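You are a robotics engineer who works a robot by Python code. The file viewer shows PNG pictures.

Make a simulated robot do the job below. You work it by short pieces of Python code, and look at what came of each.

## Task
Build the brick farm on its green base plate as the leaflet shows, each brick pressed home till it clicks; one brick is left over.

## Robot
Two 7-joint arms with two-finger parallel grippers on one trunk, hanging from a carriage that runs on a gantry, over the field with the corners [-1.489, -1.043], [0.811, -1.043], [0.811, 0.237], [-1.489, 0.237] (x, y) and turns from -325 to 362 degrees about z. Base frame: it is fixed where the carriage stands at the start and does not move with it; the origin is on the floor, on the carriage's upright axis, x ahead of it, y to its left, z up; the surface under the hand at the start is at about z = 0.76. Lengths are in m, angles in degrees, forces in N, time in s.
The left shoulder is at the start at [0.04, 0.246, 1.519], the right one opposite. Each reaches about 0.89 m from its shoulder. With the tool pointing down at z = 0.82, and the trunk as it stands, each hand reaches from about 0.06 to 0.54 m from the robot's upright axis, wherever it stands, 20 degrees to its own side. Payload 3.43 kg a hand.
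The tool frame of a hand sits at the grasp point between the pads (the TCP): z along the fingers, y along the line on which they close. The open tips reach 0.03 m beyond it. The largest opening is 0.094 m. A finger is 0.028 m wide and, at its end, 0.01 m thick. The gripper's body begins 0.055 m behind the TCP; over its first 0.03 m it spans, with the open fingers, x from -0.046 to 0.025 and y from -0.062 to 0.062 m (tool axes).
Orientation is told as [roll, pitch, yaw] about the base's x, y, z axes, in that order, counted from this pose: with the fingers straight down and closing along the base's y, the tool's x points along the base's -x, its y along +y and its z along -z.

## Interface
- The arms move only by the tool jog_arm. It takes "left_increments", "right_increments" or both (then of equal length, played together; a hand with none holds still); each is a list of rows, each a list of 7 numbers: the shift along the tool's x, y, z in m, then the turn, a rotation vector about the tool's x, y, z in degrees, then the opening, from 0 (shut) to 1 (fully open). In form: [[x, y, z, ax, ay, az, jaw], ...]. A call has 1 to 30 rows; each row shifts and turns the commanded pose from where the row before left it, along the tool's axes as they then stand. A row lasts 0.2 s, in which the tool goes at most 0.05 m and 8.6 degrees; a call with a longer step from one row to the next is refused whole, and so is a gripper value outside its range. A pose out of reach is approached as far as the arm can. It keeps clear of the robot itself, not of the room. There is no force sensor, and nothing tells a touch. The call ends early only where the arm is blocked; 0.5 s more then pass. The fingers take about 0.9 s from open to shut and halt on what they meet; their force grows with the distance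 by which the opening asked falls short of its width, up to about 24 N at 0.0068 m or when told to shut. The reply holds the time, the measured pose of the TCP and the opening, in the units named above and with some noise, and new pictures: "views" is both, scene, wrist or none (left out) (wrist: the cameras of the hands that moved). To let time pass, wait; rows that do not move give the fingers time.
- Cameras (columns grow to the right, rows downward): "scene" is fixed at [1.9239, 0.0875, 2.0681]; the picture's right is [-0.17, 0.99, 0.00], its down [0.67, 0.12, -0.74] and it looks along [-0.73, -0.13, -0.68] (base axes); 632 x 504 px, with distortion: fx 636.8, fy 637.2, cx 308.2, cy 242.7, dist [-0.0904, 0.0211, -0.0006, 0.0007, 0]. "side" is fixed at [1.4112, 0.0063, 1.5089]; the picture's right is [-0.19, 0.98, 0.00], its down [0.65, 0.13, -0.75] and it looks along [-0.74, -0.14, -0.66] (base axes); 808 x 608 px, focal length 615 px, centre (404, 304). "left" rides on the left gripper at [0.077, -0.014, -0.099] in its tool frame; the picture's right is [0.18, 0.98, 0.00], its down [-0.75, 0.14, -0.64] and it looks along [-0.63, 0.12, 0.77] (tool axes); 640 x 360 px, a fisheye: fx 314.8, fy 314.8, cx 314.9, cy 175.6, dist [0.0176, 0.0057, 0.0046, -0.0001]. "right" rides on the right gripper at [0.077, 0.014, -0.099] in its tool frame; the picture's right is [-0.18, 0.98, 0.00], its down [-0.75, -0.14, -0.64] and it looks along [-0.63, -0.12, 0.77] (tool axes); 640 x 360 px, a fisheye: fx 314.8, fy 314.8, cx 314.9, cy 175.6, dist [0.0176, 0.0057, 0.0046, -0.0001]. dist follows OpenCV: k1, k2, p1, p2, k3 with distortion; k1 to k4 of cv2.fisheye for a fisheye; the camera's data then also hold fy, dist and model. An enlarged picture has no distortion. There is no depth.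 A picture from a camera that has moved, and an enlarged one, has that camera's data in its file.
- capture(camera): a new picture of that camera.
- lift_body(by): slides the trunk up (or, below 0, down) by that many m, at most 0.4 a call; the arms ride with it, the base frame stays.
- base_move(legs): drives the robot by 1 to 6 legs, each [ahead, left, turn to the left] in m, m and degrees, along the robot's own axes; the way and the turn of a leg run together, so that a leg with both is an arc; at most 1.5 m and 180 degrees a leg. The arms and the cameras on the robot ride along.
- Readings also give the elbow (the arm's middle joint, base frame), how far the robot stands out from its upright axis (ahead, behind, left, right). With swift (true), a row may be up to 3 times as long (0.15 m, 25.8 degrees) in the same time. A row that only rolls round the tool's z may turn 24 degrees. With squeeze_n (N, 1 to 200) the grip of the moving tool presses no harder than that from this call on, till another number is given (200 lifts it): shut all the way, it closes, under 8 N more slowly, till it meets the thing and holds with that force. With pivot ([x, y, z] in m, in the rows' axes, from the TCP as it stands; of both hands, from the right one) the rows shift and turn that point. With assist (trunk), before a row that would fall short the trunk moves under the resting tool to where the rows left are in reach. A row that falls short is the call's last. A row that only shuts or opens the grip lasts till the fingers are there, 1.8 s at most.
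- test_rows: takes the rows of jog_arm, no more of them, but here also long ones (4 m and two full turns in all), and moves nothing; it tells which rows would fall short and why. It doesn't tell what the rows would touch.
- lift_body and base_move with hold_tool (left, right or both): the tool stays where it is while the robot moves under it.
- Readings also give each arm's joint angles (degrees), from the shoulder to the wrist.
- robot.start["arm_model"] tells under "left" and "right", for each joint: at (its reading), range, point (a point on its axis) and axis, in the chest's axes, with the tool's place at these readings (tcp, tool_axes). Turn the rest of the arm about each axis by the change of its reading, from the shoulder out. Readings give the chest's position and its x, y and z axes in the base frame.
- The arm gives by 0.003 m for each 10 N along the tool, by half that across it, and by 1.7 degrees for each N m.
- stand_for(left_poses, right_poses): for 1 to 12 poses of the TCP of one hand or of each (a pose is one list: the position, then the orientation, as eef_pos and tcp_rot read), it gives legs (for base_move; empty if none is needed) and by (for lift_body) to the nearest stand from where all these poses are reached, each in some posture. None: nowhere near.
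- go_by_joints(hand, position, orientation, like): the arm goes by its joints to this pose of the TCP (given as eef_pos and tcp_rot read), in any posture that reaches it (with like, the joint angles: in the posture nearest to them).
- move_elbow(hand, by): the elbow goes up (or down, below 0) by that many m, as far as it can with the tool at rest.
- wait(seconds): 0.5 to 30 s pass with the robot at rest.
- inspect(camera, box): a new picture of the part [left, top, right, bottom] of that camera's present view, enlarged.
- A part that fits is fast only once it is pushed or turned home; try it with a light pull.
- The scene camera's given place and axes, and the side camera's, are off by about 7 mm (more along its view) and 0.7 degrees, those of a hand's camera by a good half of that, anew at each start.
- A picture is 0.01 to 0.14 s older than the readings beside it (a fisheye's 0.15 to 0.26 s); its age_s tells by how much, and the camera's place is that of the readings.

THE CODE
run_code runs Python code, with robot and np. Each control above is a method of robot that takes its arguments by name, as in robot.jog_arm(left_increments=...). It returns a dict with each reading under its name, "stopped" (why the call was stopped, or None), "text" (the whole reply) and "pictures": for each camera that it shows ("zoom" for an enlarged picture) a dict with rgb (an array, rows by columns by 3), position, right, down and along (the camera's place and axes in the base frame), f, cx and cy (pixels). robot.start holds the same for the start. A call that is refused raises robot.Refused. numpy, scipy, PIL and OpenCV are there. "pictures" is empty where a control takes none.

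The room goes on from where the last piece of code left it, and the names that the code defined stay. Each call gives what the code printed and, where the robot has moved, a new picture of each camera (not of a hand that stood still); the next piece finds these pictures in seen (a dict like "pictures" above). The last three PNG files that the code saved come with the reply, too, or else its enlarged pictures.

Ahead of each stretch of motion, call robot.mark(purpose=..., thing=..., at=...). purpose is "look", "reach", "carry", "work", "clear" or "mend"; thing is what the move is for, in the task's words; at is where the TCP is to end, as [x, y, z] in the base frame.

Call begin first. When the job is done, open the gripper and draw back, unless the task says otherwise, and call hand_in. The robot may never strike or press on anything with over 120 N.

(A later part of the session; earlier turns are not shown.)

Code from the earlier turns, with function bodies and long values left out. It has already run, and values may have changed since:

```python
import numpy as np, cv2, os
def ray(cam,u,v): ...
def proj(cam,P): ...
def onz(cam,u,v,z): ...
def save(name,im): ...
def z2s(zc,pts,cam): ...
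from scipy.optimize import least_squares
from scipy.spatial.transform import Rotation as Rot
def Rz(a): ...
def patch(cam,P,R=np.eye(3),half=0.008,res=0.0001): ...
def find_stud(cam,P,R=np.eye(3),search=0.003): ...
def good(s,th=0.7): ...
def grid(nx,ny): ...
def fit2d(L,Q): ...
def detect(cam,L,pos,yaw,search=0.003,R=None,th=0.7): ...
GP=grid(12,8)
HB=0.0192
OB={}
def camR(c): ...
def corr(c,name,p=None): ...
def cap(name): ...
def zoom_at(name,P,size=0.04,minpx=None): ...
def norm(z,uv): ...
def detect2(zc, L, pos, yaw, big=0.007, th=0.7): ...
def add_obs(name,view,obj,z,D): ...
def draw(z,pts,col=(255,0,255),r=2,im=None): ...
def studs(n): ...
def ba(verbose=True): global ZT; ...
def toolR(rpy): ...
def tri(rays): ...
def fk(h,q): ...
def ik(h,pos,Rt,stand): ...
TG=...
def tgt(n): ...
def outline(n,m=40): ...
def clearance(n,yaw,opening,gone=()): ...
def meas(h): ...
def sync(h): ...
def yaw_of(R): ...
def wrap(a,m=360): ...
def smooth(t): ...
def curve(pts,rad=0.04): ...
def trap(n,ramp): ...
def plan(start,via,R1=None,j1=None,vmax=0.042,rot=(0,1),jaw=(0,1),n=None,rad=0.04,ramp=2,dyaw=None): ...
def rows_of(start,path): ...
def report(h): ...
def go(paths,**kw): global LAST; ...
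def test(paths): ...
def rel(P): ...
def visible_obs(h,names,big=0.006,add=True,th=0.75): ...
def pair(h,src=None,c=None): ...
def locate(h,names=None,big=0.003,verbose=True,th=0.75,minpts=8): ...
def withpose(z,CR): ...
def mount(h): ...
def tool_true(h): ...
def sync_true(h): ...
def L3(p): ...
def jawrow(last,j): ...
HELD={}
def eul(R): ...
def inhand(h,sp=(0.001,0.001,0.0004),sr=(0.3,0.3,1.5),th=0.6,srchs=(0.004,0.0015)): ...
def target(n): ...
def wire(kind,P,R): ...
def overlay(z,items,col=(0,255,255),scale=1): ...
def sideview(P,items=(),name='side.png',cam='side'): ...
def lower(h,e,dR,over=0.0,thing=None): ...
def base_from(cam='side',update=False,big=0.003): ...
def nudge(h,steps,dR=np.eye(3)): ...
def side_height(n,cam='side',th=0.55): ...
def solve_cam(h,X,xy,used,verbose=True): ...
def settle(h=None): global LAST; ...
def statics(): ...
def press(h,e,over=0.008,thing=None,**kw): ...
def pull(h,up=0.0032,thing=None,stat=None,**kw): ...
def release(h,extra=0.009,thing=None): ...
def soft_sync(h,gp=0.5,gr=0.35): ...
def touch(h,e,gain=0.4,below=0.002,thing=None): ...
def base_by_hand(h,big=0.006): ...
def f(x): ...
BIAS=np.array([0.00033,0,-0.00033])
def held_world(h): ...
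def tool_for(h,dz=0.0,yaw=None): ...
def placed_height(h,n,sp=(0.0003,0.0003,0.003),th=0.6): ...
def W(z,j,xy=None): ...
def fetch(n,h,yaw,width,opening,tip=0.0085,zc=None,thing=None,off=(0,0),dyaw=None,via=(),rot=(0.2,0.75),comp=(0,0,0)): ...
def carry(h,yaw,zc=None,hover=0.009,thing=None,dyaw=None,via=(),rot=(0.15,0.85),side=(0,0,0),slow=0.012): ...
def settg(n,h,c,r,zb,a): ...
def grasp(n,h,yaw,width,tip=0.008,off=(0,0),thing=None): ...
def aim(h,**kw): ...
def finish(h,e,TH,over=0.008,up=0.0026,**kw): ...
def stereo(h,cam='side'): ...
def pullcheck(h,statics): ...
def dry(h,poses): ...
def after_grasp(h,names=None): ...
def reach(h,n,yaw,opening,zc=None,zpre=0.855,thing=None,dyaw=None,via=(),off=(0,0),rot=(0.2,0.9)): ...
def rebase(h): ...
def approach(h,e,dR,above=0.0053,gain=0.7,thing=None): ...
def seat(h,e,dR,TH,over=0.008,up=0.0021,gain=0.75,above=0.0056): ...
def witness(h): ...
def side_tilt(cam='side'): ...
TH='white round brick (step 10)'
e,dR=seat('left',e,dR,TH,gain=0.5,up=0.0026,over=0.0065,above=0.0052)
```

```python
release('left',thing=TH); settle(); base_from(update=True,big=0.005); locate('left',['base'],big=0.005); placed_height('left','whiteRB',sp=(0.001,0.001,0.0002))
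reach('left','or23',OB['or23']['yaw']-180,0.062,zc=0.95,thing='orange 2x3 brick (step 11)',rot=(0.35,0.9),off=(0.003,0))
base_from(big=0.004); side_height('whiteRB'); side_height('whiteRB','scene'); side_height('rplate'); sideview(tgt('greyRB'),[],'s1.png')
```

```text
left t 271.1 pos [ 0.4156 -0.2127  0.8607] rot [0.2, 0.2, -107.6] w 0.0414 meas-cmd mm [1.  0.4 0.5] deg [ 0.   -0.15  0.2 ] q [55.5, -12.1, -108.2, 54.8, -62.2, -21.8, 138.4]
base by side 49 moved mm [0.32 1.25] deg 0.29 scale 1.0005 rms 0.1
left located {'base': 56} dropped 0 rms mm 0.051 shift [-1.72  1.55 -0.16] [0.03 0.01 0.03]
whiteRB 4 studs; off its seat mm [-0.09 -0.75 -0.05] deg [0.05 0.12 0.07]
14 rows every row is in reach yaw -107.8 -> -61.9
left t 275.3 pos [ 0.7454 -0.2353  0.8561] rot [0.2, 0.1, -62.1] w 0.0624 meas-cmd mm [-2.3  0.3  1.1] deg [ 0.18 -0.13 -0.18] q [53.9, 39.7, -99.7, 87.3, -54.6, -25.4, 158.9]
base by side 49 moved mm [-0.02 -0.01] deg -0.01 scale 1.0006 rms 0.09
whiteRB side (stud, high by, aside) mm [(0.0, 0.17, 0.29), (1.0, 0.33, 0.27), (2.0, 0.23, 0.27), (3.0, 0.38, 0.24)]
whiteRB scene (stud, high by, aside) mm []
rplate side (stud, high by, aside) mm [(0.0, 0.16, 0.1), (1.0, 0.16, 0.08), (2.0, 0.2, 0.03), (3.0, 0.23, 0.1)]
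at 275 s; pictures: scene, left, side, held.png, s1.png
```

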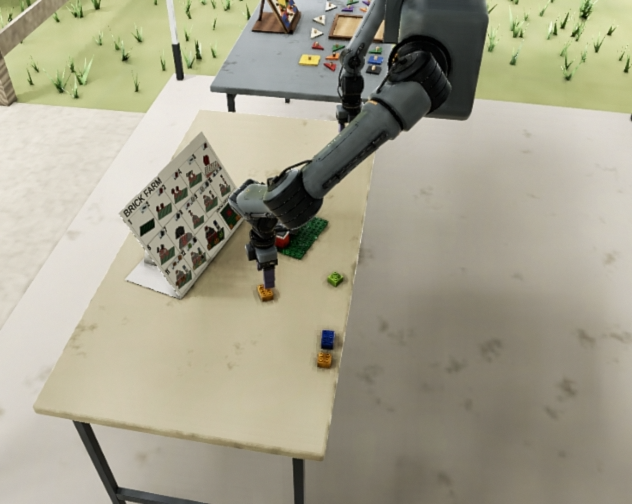

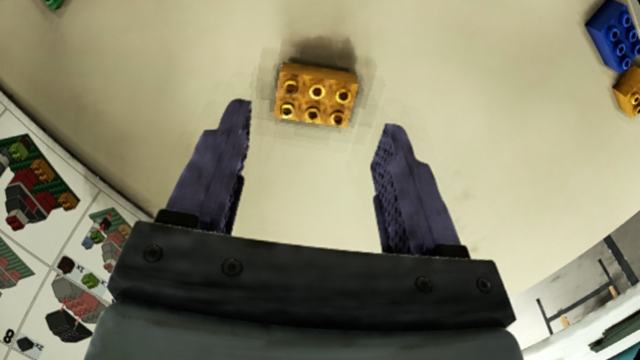

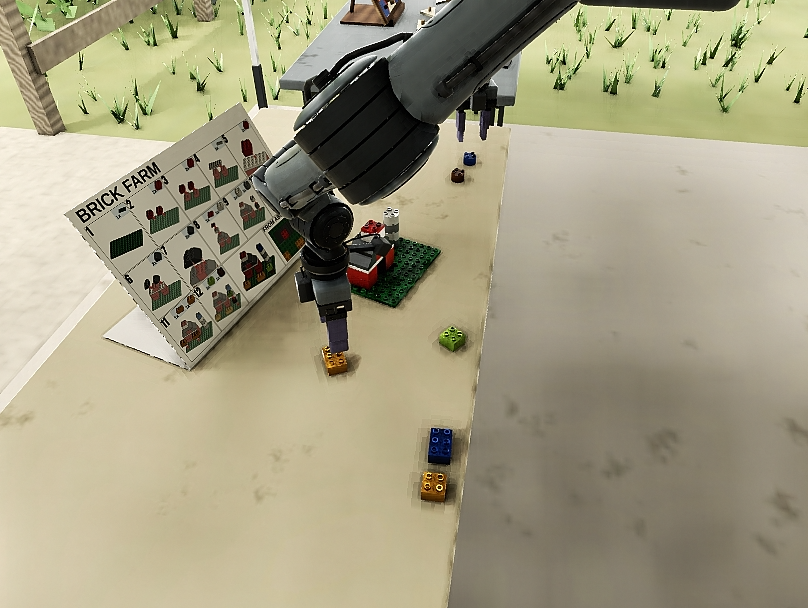

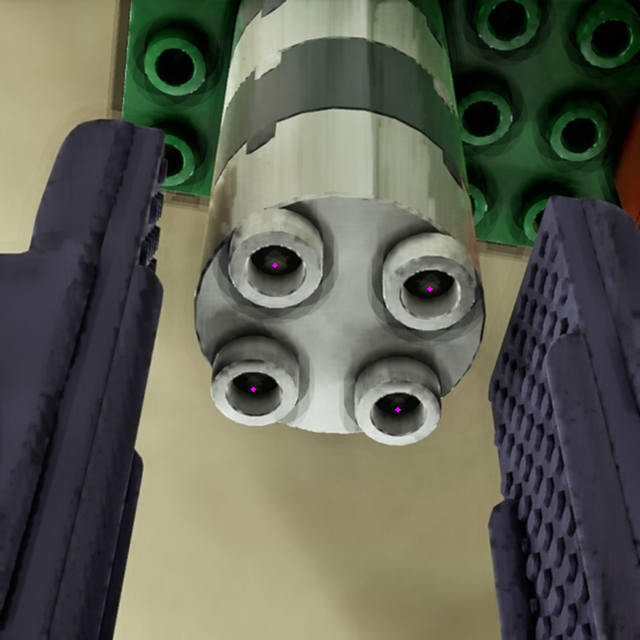

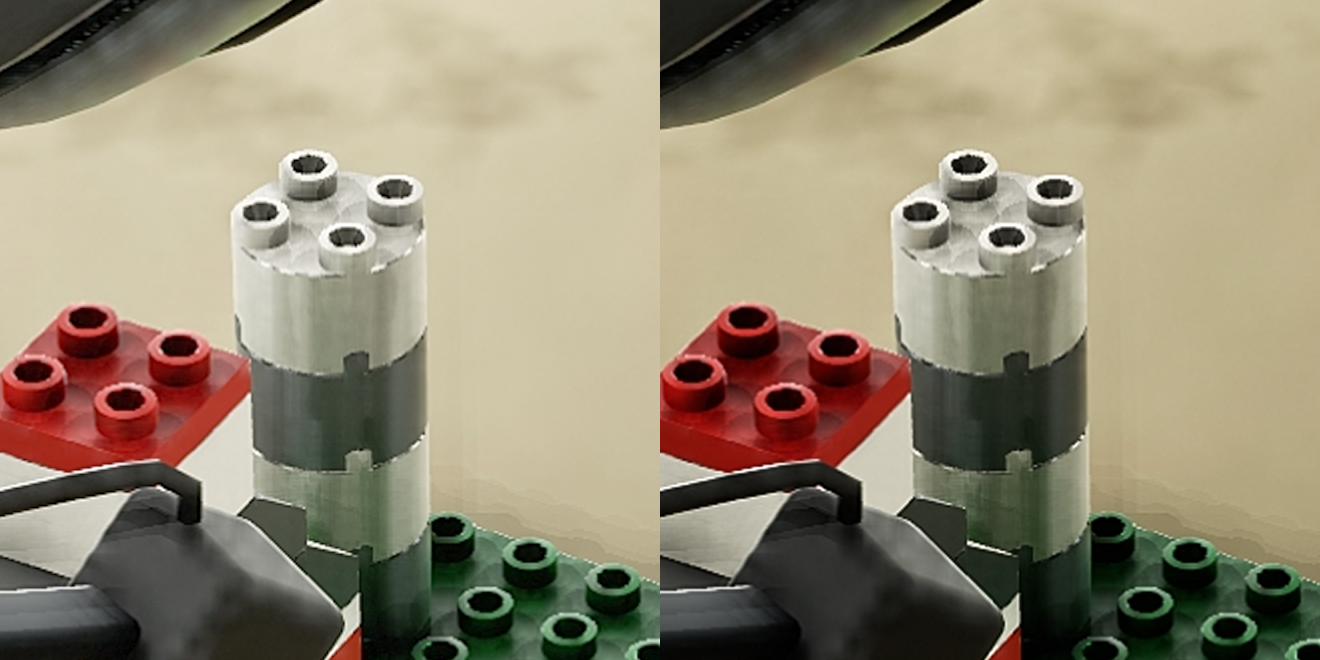

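```python
TG['blueR']['loc']=TG['blueR']['loc']+Rz(18)@[-0.0001,-0.00025,0]
TH='blue round brick (step 10)'
locate('right',statics(),big=0.004); soft_sync('right',0.3,0.3)
grasp('blueR','right',OB['blueR']['yaw']-90,0.032,tip=0.008,thing=TH); after_grasp('right')
carry('right',-18,hover=0.009,thing=TH); settle(); e,dR=aim('right'); rebase('right'); e,dR=aim('right'); soft_sync('right',0.3,0.3); stereo('right')
```

```text
right located {'blueR': 4, 'brownR': 2} dropped 0 rms mm 0.012 shift [ 1.44  0.41 -0.35] [-0.   -0.02  0.06]
right true-cmd mm [-0.43 -0.11 -0.04] deg [ 0.27 -0.09 -0.01]
right t 277.3 pos [ 0.0356 -0.0941  0.7972] rot [0.2, 0.0, 19.7] w 0.0306 meas-cmd mm [ 1.7 -1.5 -0.8] deg [ 0.19  0.07 -0.1 ] q [46.9, 66.7, -118.5, 86.3, -20.5, -12.1, -2.7]
right located {} dropped 0 rms mm None shift [0. 0. 0.] [0. 0. 0.]
true-cmd [-0.29 -1.17 -0.84] [ 0.22 -0.08  0.01]
in hand blueR 4 p mm [ 0.85 -0.03 13.52] change [ 1.48 -1.    0.05] [-0.01 -0.01  0.07] up in tool [-0.14  0.17] rms 0.06
17 rows every row is in reach yaw 19.8 -> -17.4
right t 281.7 pos [ 0.4159 -0.2111  0.8883] rot [0.1, 0.2, -17.3] w 0.0306 meas-cmd mm [ 0.1  0.4 -0.8] deg [0.03 0.34 0.13] q [58.3, 24.3, -103.7, 91.8, -63.1, -29.4, 82.3]
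right located {'base': 39} dropped 0 rms mm 0.048 shift [ 1.93 -0.34  0.12] [0.04 0.12 0.  ]
in hand blueR 4 p mm [ 0.82 -0.02 13.45] change [-0.03  0.01 -0.07] [ 0.   -0.15  0.01] up in tool [0.01 0.17] rms 0.088
true-cmd [ 0.88  0.51 -0.15] | to go mm [-0.84 -0.5  -8.93] deg [ 0.13 -0.19 -0.2 ]
right located {'base': 39} dropped 0 rms mm 0.048 shift [ 1.94 -0.36  0.12] [0.04 0.12 0.01]
in hand blueR 4 p mm [ 0.79 -0.02 13.5 ] change [-0.03 -0.01  0.05] [ 0.   -0.13 -0.  ] up in tool [0.14 0.18] rms 0.085
true-cmd [ 0.89  0.5  -0.16] | to go mm [-0.87 -0.47 -8.87] deg [ 0.16 -0.07 -0.2 ]
right true-cmd mm [ 0.89  0.5  -0.16] deg [-0.07  0.33  0.21]
stereo minus estimate, tool axes mm [[-0.33, 0.08, 0.38], [-0.17, -0.0, 0.35], [-0.2, -0.1, 0.26]]
at 282 s; pictures: scene, right, side, held.png
```

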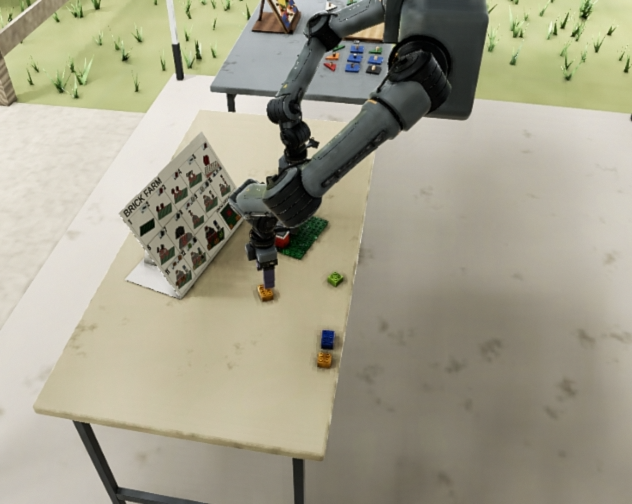

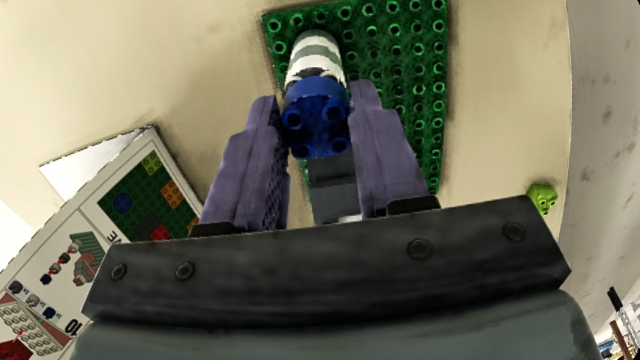

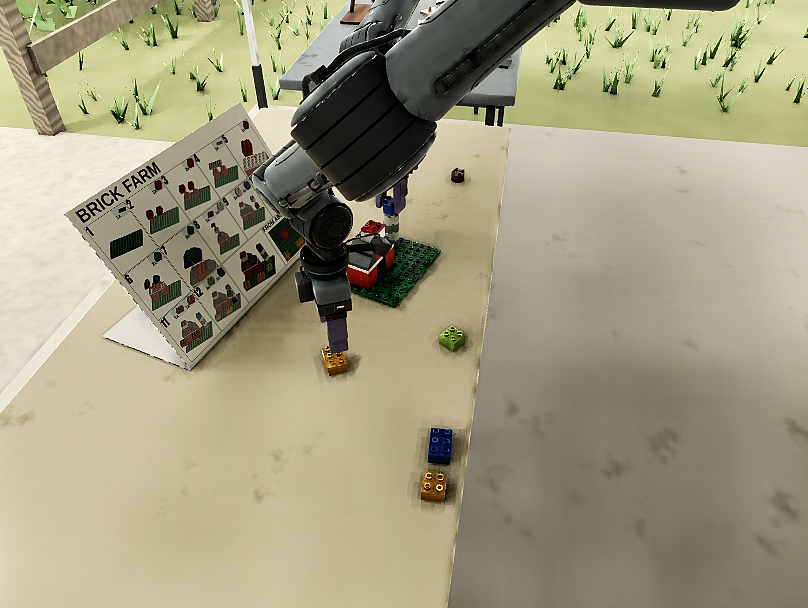

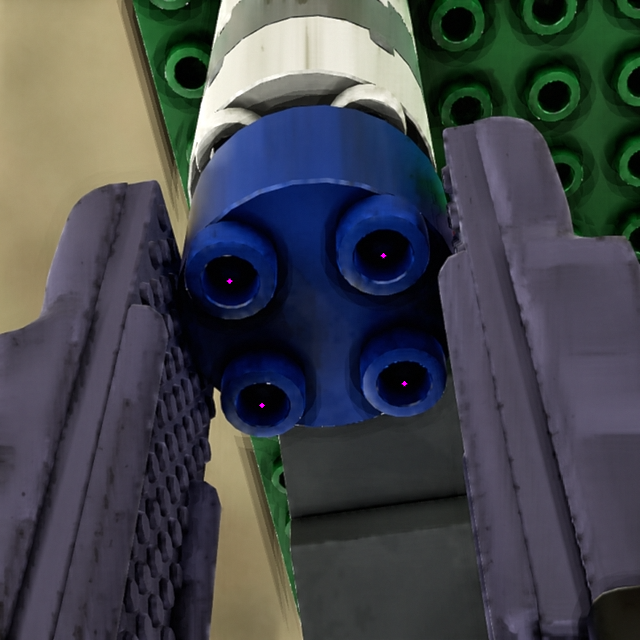

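```python
H=HELD['right']; H['p']=H['p']+np.array([-0.00023,0,0.00033])-BIAS; rebase('right'); e,dR=aim('right')
e,dR=seat('right',e,dR,TH,gain=0.65,up=0.0026,over=0.0065); side_tilt()
```

```text
right located {'base': 39} dropped 0 rms mm 0.048 shift [ 1.94 -0.34  0.12] [0.04 0.12 0.01]
in hand blueR 4 p mm [ 0.25 -0.13 14.39] change [ 0.02 -0.11  0.22] [-0.01 -0.17 -0.02] up in tool [0.31 0.17] rms 0.061
true-cmd [ 0.62  0.36 -0.1 ] | to go mm [-1.35 -0.22 -7.99] deg [ 0.2   0.09 -0.22]
right t 282.8 pos [ 0.4157 -0.2118  0.8858] rot [0.2, 0.0, -17.3] w 0.0306 meas-cmd mm [ 0.5 -0.3 -0.9] deg [0.09 0.02 0.07] q [58.1, 24.2, -103.8, 91.3, -62.6, -29.4, 81.8]
right located {'base': 38} dropped 0 rms mm 0.039 shift [0.23 0.01 0.82] [0.06 0.07 0.  ]
in hand blueR 4 p mm [ 0.25 -0.14 14.38] change [ 0.02 -0.12  0.22] [-0.01 -0.17  0.01] up in tool [0.31 0.17] rms 0.057
true-cmd [ 1.36  0.31 -0.5 ] | to go mm [-1.21 -0.02 -5.2 ] deg [ 0.17  0.13 -0.18]
commanded [-0.88 -0.14 -2.39] got [-0.14 -0.19 -2.79]
right t 284.1 pos [ 0.417  -0.2131  0.8836] rot [0.2, 0.0, -17.3] w 0.0306 meas-cmd mm [ 2.4 -1.6 -0.4] deg [0.09 0.02 0.07] q [58.0, 24.3, -103.9, 91.0, -62.3, -29.3, 81.4]
right located {'base': 38} dropped 0 rms mm 0.041 shift [ 1.15 -0.32  0.43] [-0.02 -0.03 -0.04]
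in hand blueR 4 p mm [ 0.25 -0.13 14.39] change [ 0.02 -0.11  0.22] [-0.01 -0.17 -0.02] up in tool [0.31 0.17] rms 0.057
true-cmd [0.86 0.11 0.38] | to go mm [-0.1   0.2  -3.38] deg [ 0.22  0.1  -0.12]
commanded [-0.61 -0.01 -2.7 ] got [-1.11 -0.22 -1.82]
right t 285.5 pos [ 0.415  -0.2123  0.8792] rot [0.3, 0.2, -17.2] w 0.0305 meas-cmd mm [ 0.4 -0.8  5.1] deg [0.25 0.18 0.17] q [57.6, 23.9, -103.9, 90.1, -61.8, -29.1, 80.6]
right located {'base': 38} dropped 0 rms mm 0.045 shift [1.36 0.17 0.18] [ 0.11  0.08 -0.04]
in hand blueR 4 p mm [ 0.27 -0.15 14.16] change [ 0.04 -0.13 -0.01] [-0.04 -0.19  0.  ] up in tool [0.33 0.14] rms 0.062
true-cmd [ 1.09 -0.36  6.43] | to go mm [-0.32  0.61  0.22] deg [-0.04  0.15 -0.23]
right t 287.2 pos [ 0.4155 -0.2118  0.8828] rot [0.1, 0.2, -17.2] w 0.0303 meas-cmd mm [ 0.9 -0.3 -0.4] deg [0.06 0.24 0.17] q [57.7, 24.2, -103.8, 90.7, -62.4, -29.5, 81.2]
right located {'base': 38} dropped 0 rms mm 0.042 shift [-1.34 -0.06 -2.32] [-0.07 -0.57  0.14]
in hand blueR 4 p mm [ 0.25 -0.16 14.16] change [ 0.02 -0.14 -0.  ] [-0.04 -0.19  0.  ] up in tool [0.33 0.13] rms 0.07
true-cmd [ 0.07  0.03 -2.4 ] | to go mm [ 0.54  0.29 -0.04] deg [ 0.17  0.75 -0.22]
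right located {'lime': 3} dropped 0 rms mm 0.02 shift [ 0.04  0.18 -0.  ] [0.   0.   0.04]
tool true-cmd [ 0.46  0.28 -0.74] plate under tool moved [0.39 0.25 1.66] corners up [0.22 0.01 1.74 1.94]
gap change under pull mm 0.26
side: 48 studs; shift [-0.67 -0.31] corners up (barn back, barn front, tree, silo) [0.35 0.04 2.37 2.67]
at 288 s; pictures: scene, right, side, held.png
```

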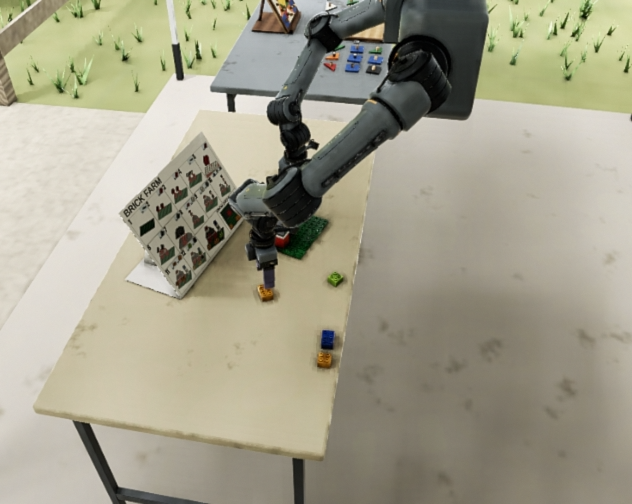

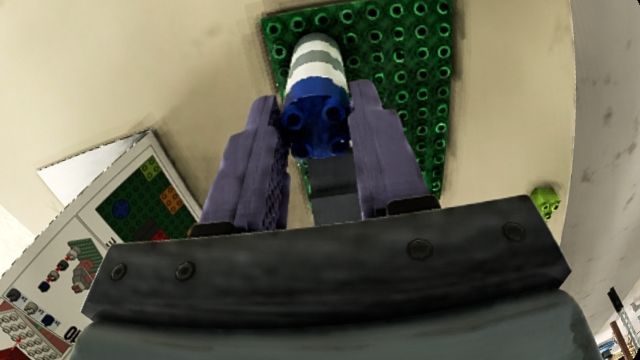

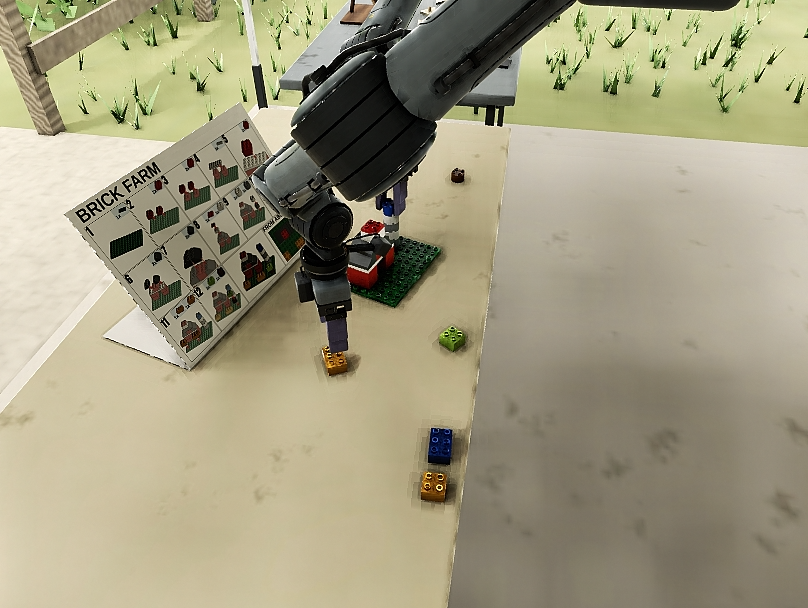

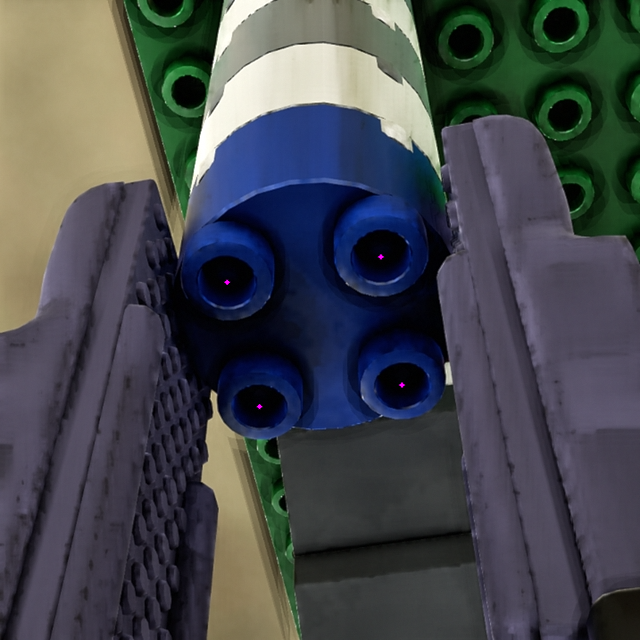

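```python
release('right',thing=TH); TG['blueR']['loc']=np.array([-0.064,-0.032,5*HB])
reach('right','brownR',OB['brownR']['yaw']-90,0.046,thing='brown round brick (step 12)')
base_from(update=True,big=0.005); side_height('blueR')
TH='orange 2x3 brick (step 11)'
locate('left',statics(),big=0.004); soft_sync('left',0.4,0.3)
grasp('or23','left',OB['or23']['yaw']-180,0.048,tip=0.0095,off=(0.003,0),thing=TH); after_grasp('left')
P,R=tool_for('left',0.009,-108); o=OB['base']
print(P,yaw_of(R),'TCP in plate frame mm',np.round(Rz(-o['yaw'])@(P-o['pos'])*1000,1))
```

```text
right t 288.6 pos [ 0.4151 -0.2119  0.8797] rot [0.3, 0.1, -17.2] w 0.0415 meas-cmd mm [ 0.5 -0.4 -1.1] deg [0.22 0.09 0.17] q [57.5, 24.3, -103.8, 90.4, -61.7, -29.4, 80.5]
13 rows every row is in reach yaw -17.4 -> -18.1
right t 291.7 pos [ 0.1202 -0.1121  0.8535] rot [0.1, -0.1, -18.2] w 0.0464 meas-cmd mm [ 0.3 -0.4 -1.5] deg [ 0.06 -0.13 -0.06] q [50.9, 68.4, -112.2, 102.9, -33.0, -24.3, 43.5]
base by side 50 moved mm [-0.21 -0.02] deg 0.01 scale 1.0004 rms 0.09
blueR side (stud, high by, aside) mm [(0.0, 0.25, 0.46), (1.0, 0.49, 0.46), (2.0, 0.25, 0.41), (3.0, 0.51, 0.43)]
left located {'or23': 6} dropped 0 rms mm 0.01 shift [-2.09  1.05 -0.21] [0.01 0.05 0.01]
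left true-cmd mm [-0.65  0.34  1.83] deg [ 0.22 -0.21 -0.21]
left t 294.0 pos [ 0.7481 -0.2348  0.7986] rot [0.3, 0.2, -62.0] w 0.0469 meas-cmd mm [ 0.4  0.8 -0.9] deg [ 0.32 -0.17 -0.08] q [50.5, 34.5, -103.2, 76.0, -46.6, -22.5, 153.5]
left located {} dropped 0 rms mm None shift [0. 0. 0.] [0. 0. 0.]
true-cmd [2.11 0.01 1.45] [ 0.21 -0.12 -0.18]
in hand or23 6 p mm [-4.49 -0.   17.03] change [-2.43  1.92 -0.21] [-0.01 -0.07  0.02] up in tool [0.2 0.2] rms 0.081
[ 0.49325402 -0.14752426  0.81583283] -107.66936896318575 TCP in plate frame mm [-8.  52.1 44.9]
at 295 s; pictures: scene, right, left, side, held.png
```

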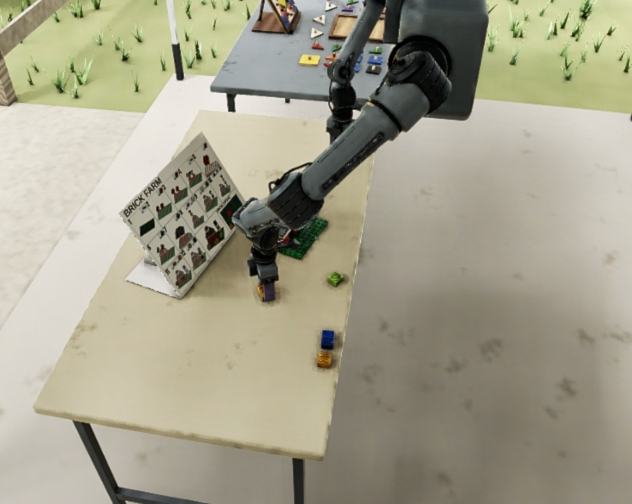

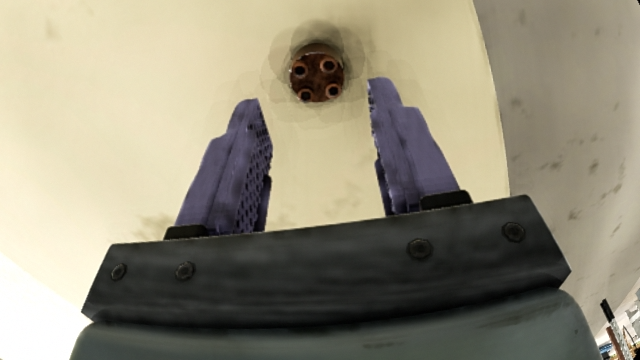

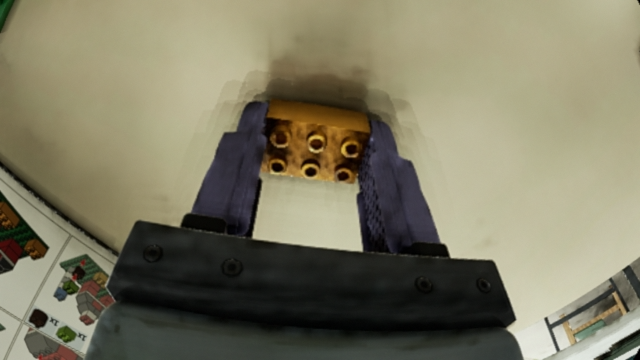

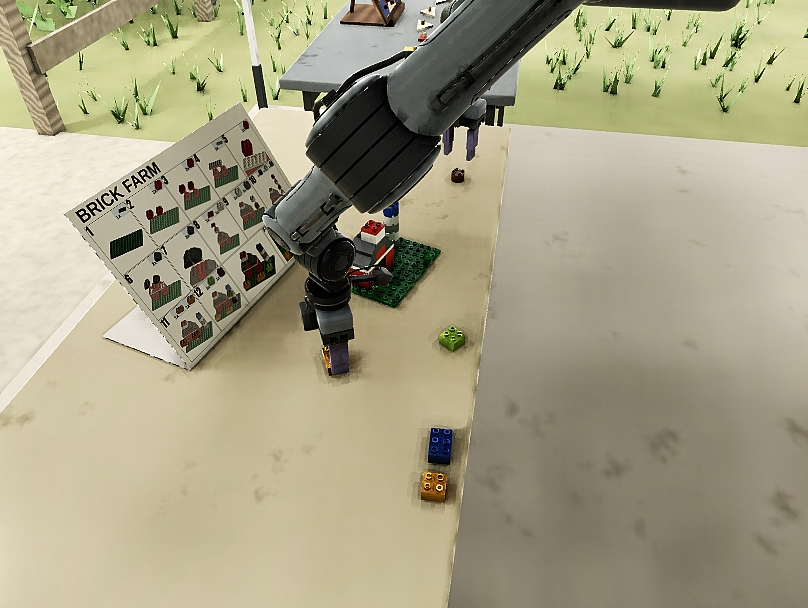

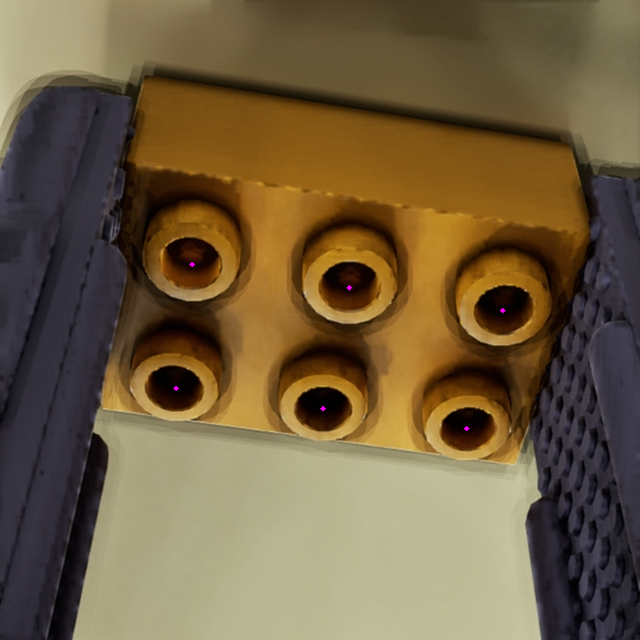

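```python
inhand('left',sp=(0.003,0.001,0.005),sr=(0.2,0.2,1.5)); H=HELD['left']; H['p']=H['p']+[0.0002,0,-0.0003]; rebase('left')
carry('left',-108,hover=0.009,thing=TH,zc=0.868,via=[[0.60,-0.165,0.868]],rot=(0.15,0.6)); settle(); e,dR=aim('left'); soft_sync('left',0.3,0.3); stereo('left')
sideview(tgt('or23')+[0,-0.02,0.05],[],'s1.png')
```

```text
in hand or23 6 p mm [-3.98 -0.1  16.35] change [ 0.51 -0.09 -0.68] [ 0.03 -0.05  0.07] up in tool [0.25 0.23] rms 0.043
17 rows every row is in reach yaw -61.9 -> -107.6
left t 298.4 pos [ 0.4926 -0.1478  0.8134] rot [0.1, 0.1, -107.6] w 0.0469 meas-cmd mm [-0.5  0.4 -1.5] deg [-0.1   0.17 -0.  ] q [49.8, 2.4, -110.5, 72.3, -56.3, -31.7, 139.2]
left located {'base': 27} dropped 0 rms mm 0.029 shift [-0.94  2.94  0.19] [ 0.02 -0.01  0.06]
in hand or23 6 p mm [-3.83 -0.18 16.07] change [-0.06 -0.08  0.02] [ 0.   -0.01 -0.03] up in tool [0.26 0.23] rms 0.05
true-cmd [-0.56  0.22 -0.25] | to go mm [ 0.7  -0.17 -8.74] deg [ 0.07 -0.16 -0.05]
left true-cmd mm [-0.56  0.22 -0.25] deg [-0.06  0.16  0.03]
stereo minus estimate, tool axes mm [[0.47, -0.14, -0.56], [0.34, 0.14, -0.41]]
at 299 s; pictures: scene, left, side, held.png, s1.png
```

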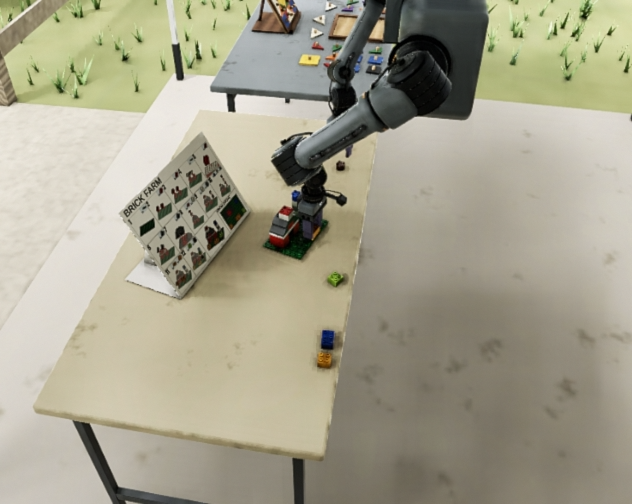

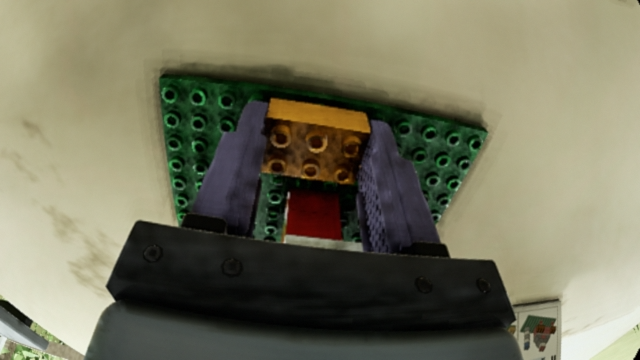

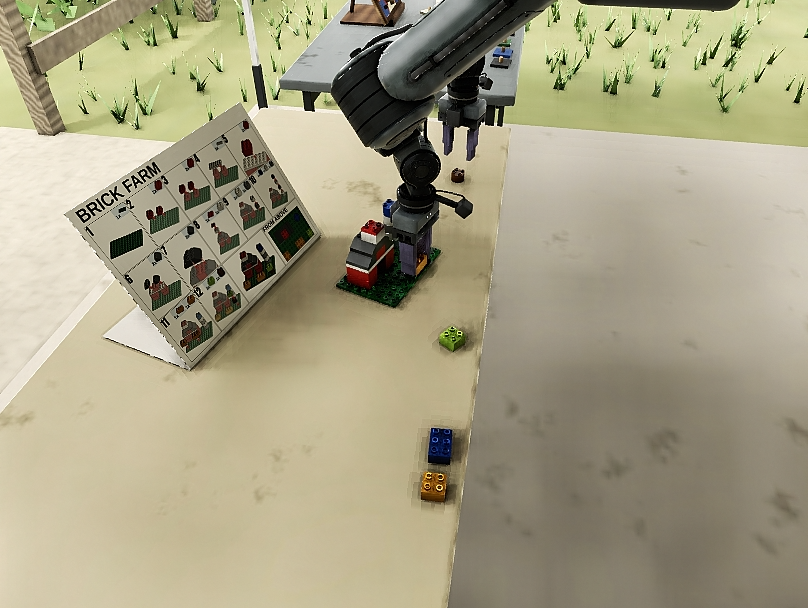

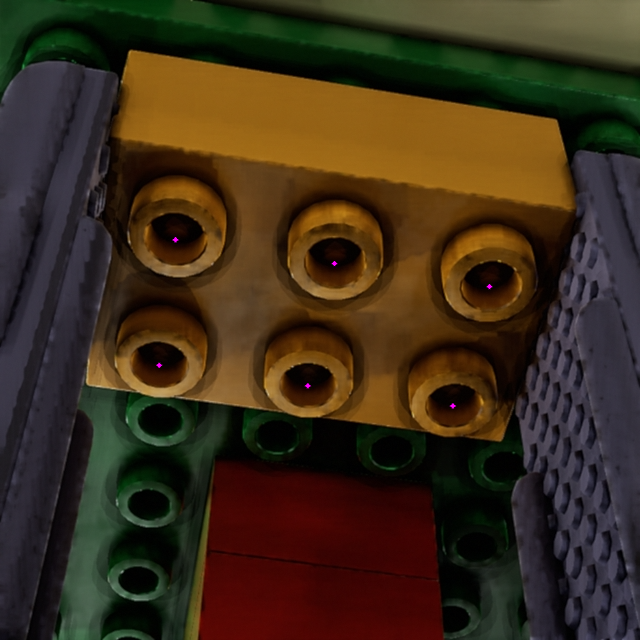

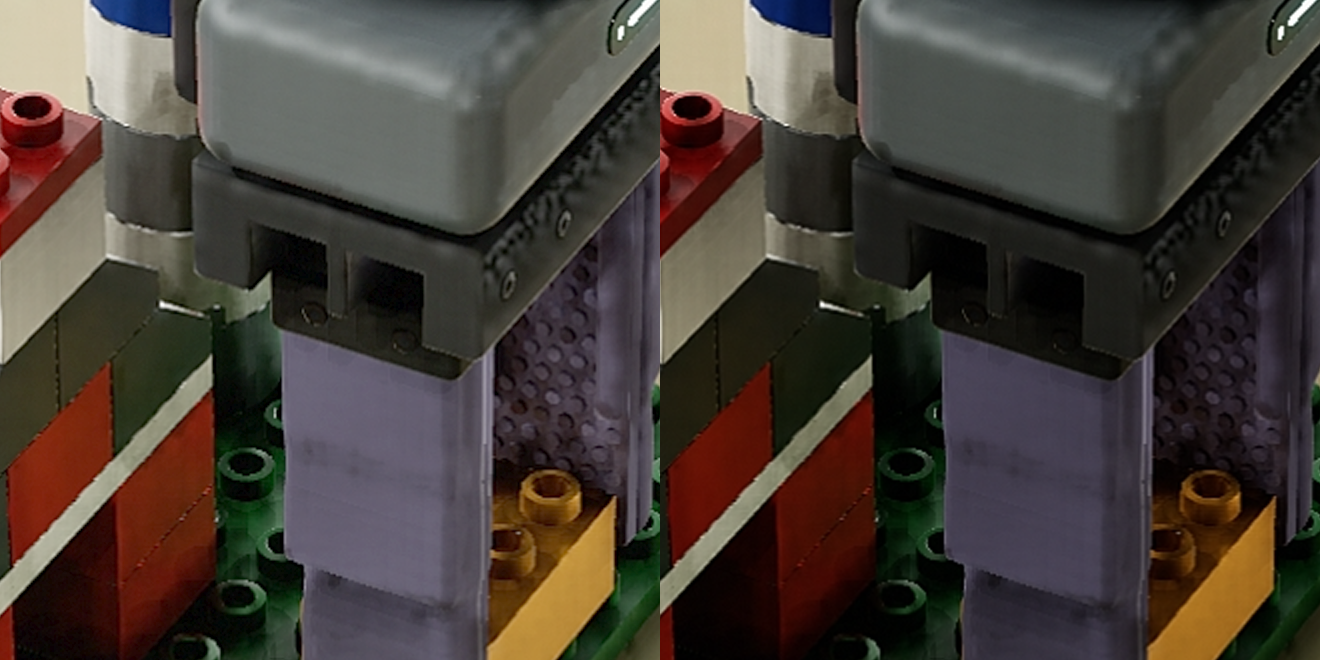

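```python
e,dR=seat('left',e,dR,TH,gain=0.6,up=0.0026,over=0.008); side_tilt()
```

```text
left t 299.6 pos [ 0.4918 -0.1473  0.8114] rot [0.2, 0.2, -107.6] w 0.0469 meas-cmd mm [-1.6  1.  -0.2] deg [-0.02 -0.   -0.01] q [49.5, 2.2, -110.7, 71.7, -55.8, -31.6, 138.7]
left located {'base': 26} dropped 0 rms mm 0.03 shift [-1.47  1.8  -0.49] [-0.07  0.12  0.03]
in hand or23 6 p mm [-3.82 -0.18 16.07] change [-0.04 -0.08  0.02] [ 0.05 -0.03 -0.02] up in tool [0.28 0.28] rms 0.039
true-cmd [-0.7   0.35 -0.13] | to go mm [ 0.58 -0.28 -5.64] deg [ 0.06 -0.23 -0.02]
commanded [ 0.42 -0.1  -3.14] got [ 0.11  0.11 -3.09]
left t 300.8 pos [ 0.4923 -0.1485  0.8084] rot [0.2, 0.1, -107.6] w 0.0469 meas-cmd mm [-1.4 -0.1 -0.1] deg [-0.12  0.03 -0.01] q [49.3, 2.1, -110.8, 71.1, -55.5, -31.5, 138.3]
left located {'base': 27} dropped 1 rms mm 0.039 shift [-1.77  2.89  0.07] [ 0.02  0.08 -0.05]
in hand or23 6 p mm [-3.83 -0.18 16.08] change [-0.06 -0.08  0.03] [ 0.03 -0.02 -0.02] up in tool [0.27 0.27] rms 0.039
true-cmd [-0.28  0.07  0.79] | to go mm [-0.12  0.15 -3.41] deg [ 0.07 -0.19  0.07]
commanded [ 0.29 -0.14 -3.14] got [ 0.7  -0.43 -2.24]
left t 302.3 pos [ 0.4933 -0.1494  0.8039] rot [0.2, 0.2, -107.5] w 0.047 meas-cmd mm [-0.4 -1.   6.8] deg [-0.02 -0.    0.09] q [48.7, 1.6, -110.9, 69.6, -54.7, -31.2, 137.3]
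left located {'base': 25} dropped 1 rms mm 0.031 shift [-1.85  2.63 -0.01] [0.02 0.09 0.02]
in hand or23 6 p mm [-3.71 -0.12 14.13] change [ 0.07 -0.02 -1.91] [ 0.02 -0.17  0.04] up in tool [0.42 0.26] rms 0.073
true-cmd [-0.56 -0.39  6.3 ] | to go mm [0.05 0.51 0.54] deg [ 0.21 -0.17  0.05]
left t 303.9 pos [ 0.4934 -0.1483  0.8037] rot [0.0, 0.4, -107.5] w 0.0465 meas-cmd mm [-0.3  0.1 -2.5] deg [0.23 0.13 0.09] q [48.7, 2.0, -110.6, 70.0, -55.0, -31.3, 137.2]
left located {'base': 25} dropped 1 rms mm 0.036 shift [-1.59  1.81 -2.24] [-0.23  0.08  0.04]
in hand or23 6 p mm [-3.72 -0.12 14.12] change [ 0.06 -0.03 -1.93] [ 0.02 -0.21  0.07] up in tool [0.46 0.25] rms 0.063
true-cmd [-0.48 -0.36 -2.86] | to go mm [-0.01  0.51  0.53] deg [ 0.32 -0.23  0.07]
left located {} dropped 0 rms mm None shift [0. 0. 0.] [0. 0. 0.]
tool true-cmd [ 1.19 -1.74 -0.96] plate under tool moved [ 1.67 -1.39  1.89] corners up [1.44 1.92 1.91 1.43]
gap change under pull mm 0.01
side: 22 studs; shift [-0.25  0.84] corners up (barn back, barn front, tree, silo) [0.24 0.8  1.24 0.68]
at 304 s; pictures: scene, left, side, held.png
```

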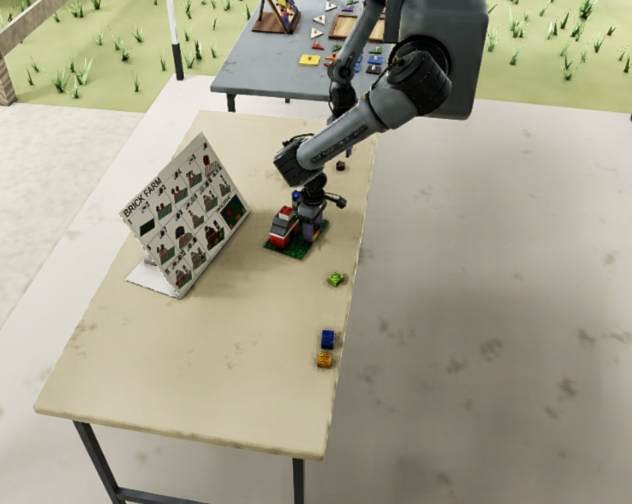

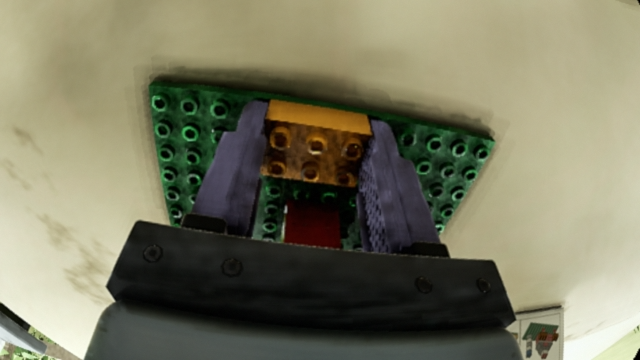

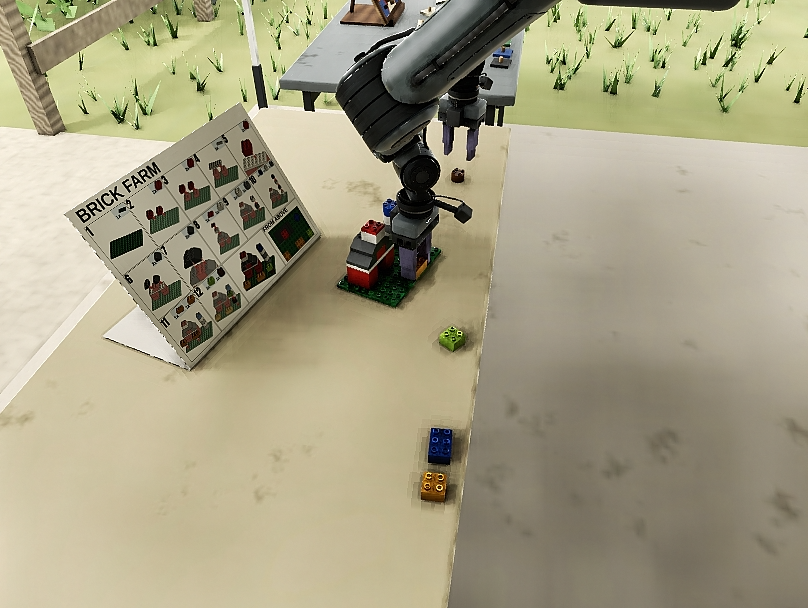

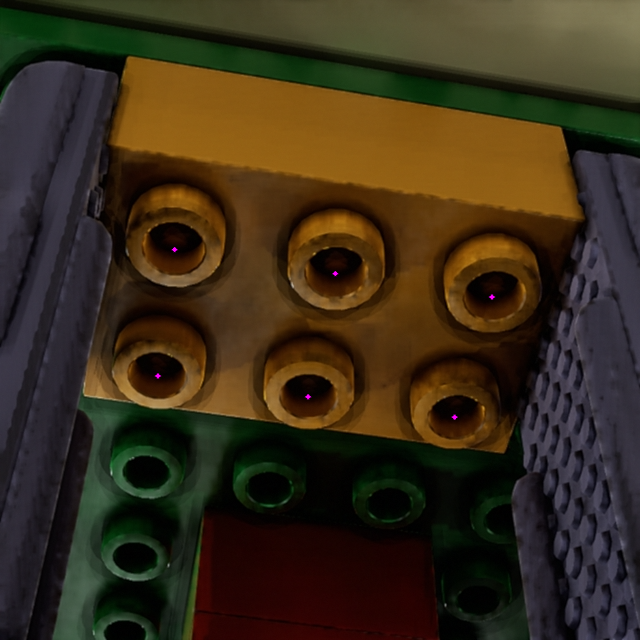

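```python
release('left',thing=TH); settle(); base_from(update=True,big=0.005); TH='orange 2x2 brick (step 11)'
print(clearance('or22',OB['or22']['yaw'],0.044))
fetch('or22','left',OB['or22']['yaw']-180,0.032,0.044,tip=0.0095,zc=0.872,thing=TH,rot=(0.3,0.75)); after_grasp('left')
base_from(update=True,big=0.004); side_height('or23')
```

```text
left t 305.2 pos [ 0.4943 -0.1487  0.8016] rot [0.0, 0.4, -107.6] w 0.0568 meas-cmd mm [ 0.6 -0.3 -2.2] deg [ 0.23  0.13 -0.01] q [48.6, 1.8, -110.7, 69.5, -54.7, -31.1, 136.9]
base by side 20 moved mm [ 0.01 -0.08] deg 0.04 scale 1.0007 rms 0.11
(np.float64(9.1), 'blue23')
19 rows every row is in reach yaw -107.6 -> -87.9
left t 310.3 pos [ 0.9519 -0.042   0.7969] rot [0.1, -0.3, -88.1] w 0.0309 meas-cmd mm [-1.1 -0.2 -2.6] deg [-0.3  -0.11 -0.21] q [47.4, 66.9, -123.9, 94.3, -16.0, -19.7, 109.6]
left located {'blue23': 6} dropped 0 rms mm 0.012 shift [-1.98  0.92 -0.72] [0.02 0.03 0.02]
true-cmd [-0.28  1.41 -0.55] [-0.22 -0.02 -0.15]
in hand or22 4 p mm [-1.31 -0.22 15.28] change [ 0.05 -0.45  0.02] [ 0.01 -0.02  0.22] up in tool [-0.21  0.02] rms 0.048
base by side 37 moved mm [-0.03  0.01] deg 0.01 scale 1.0006 rms 0.11
or23 side (stud, high by, aside) mm [(0.0, 0.04, 0.02), (1.0, 0.09, -0.0), (2.0, 0.08, 0.09), (3.0, 0.03, 0.08), (4.0, 0.1, 0.07), (5.0, 0.07, 0.05)]
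at 311 s; pictures: scene, left, side, held.png
```

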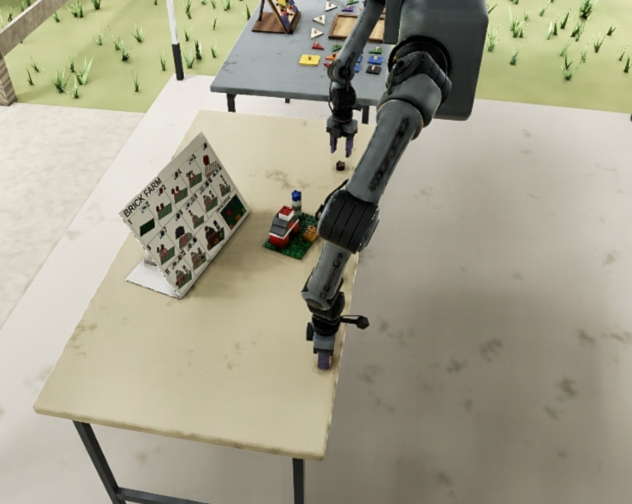

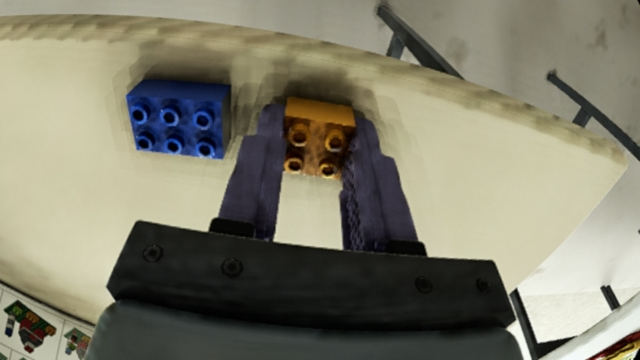

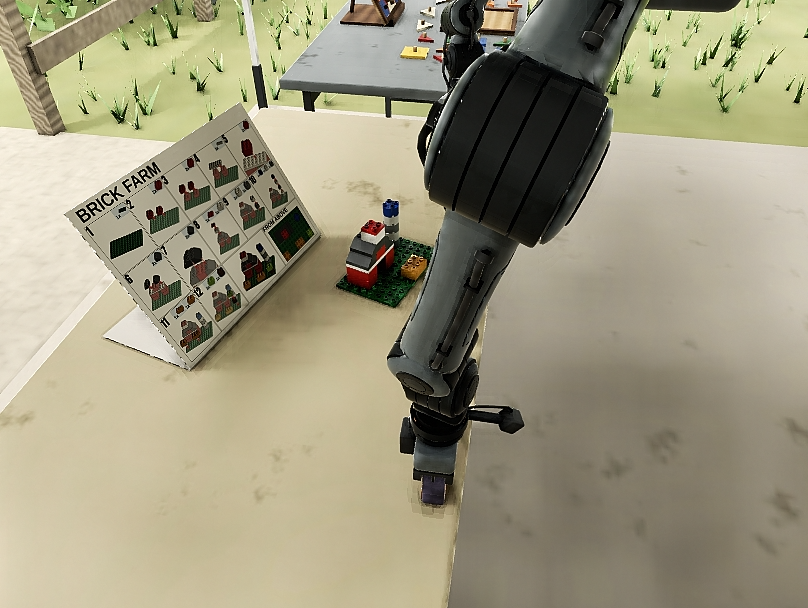

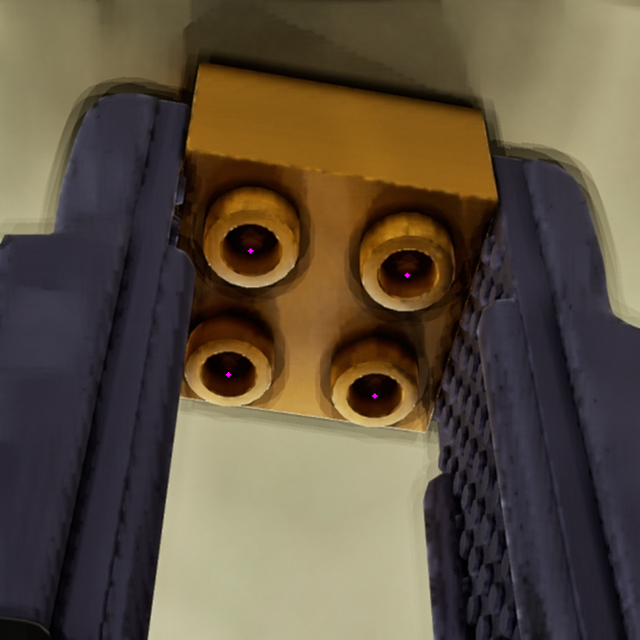

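```python
carry('left',-108,hover=0.009,thing=TH,zc=0.875,rot=(0.2,0.7)); settle(); e,dR=aim('left'); soft_sync('left',0.3,0.3); stereo('left')
```

```text
16 rows every row is in reach yaw -87.9 -> -107.4
left t 314.5 pos [ 0.5765 -0.1757  0.8124] rot [-0.1, -0.2, -107.3] w 0.0308 meas-cmd mm [ 0.   1.3 -1.7] deg [0.04 0.11 0.09] q [52.5, 14.7, -111.2, 79.2, -51.9, -29.9, 132.8]
left located {'base': 32} dropped 1 rms mm 0.055 shift [-1.51  1.75  0.61] [ 0.02 -0.03  0.08]
in hand or22 4 p mm [-1.33 -0.28 15.58] change [-0.02 -0.06  0.3 ] [ 0.07 -0.23 -0.69] up in tool [0.02 0.09] rms 0.502
true-cmd [-0.5   0.38 -0.92] | to go mm [ 0.58 -0.41 -7.78] deg [ 0.09 -0.2  -0.81]
left true-cmd mm [-0.5   0.38 -0.92] deg [0.1  0.07 0.12]
stereo minus estimate, tool axes mm [[0.38, 0.23, -0.44]]
at 315 s; pictures: scene, left, side, held.png
```

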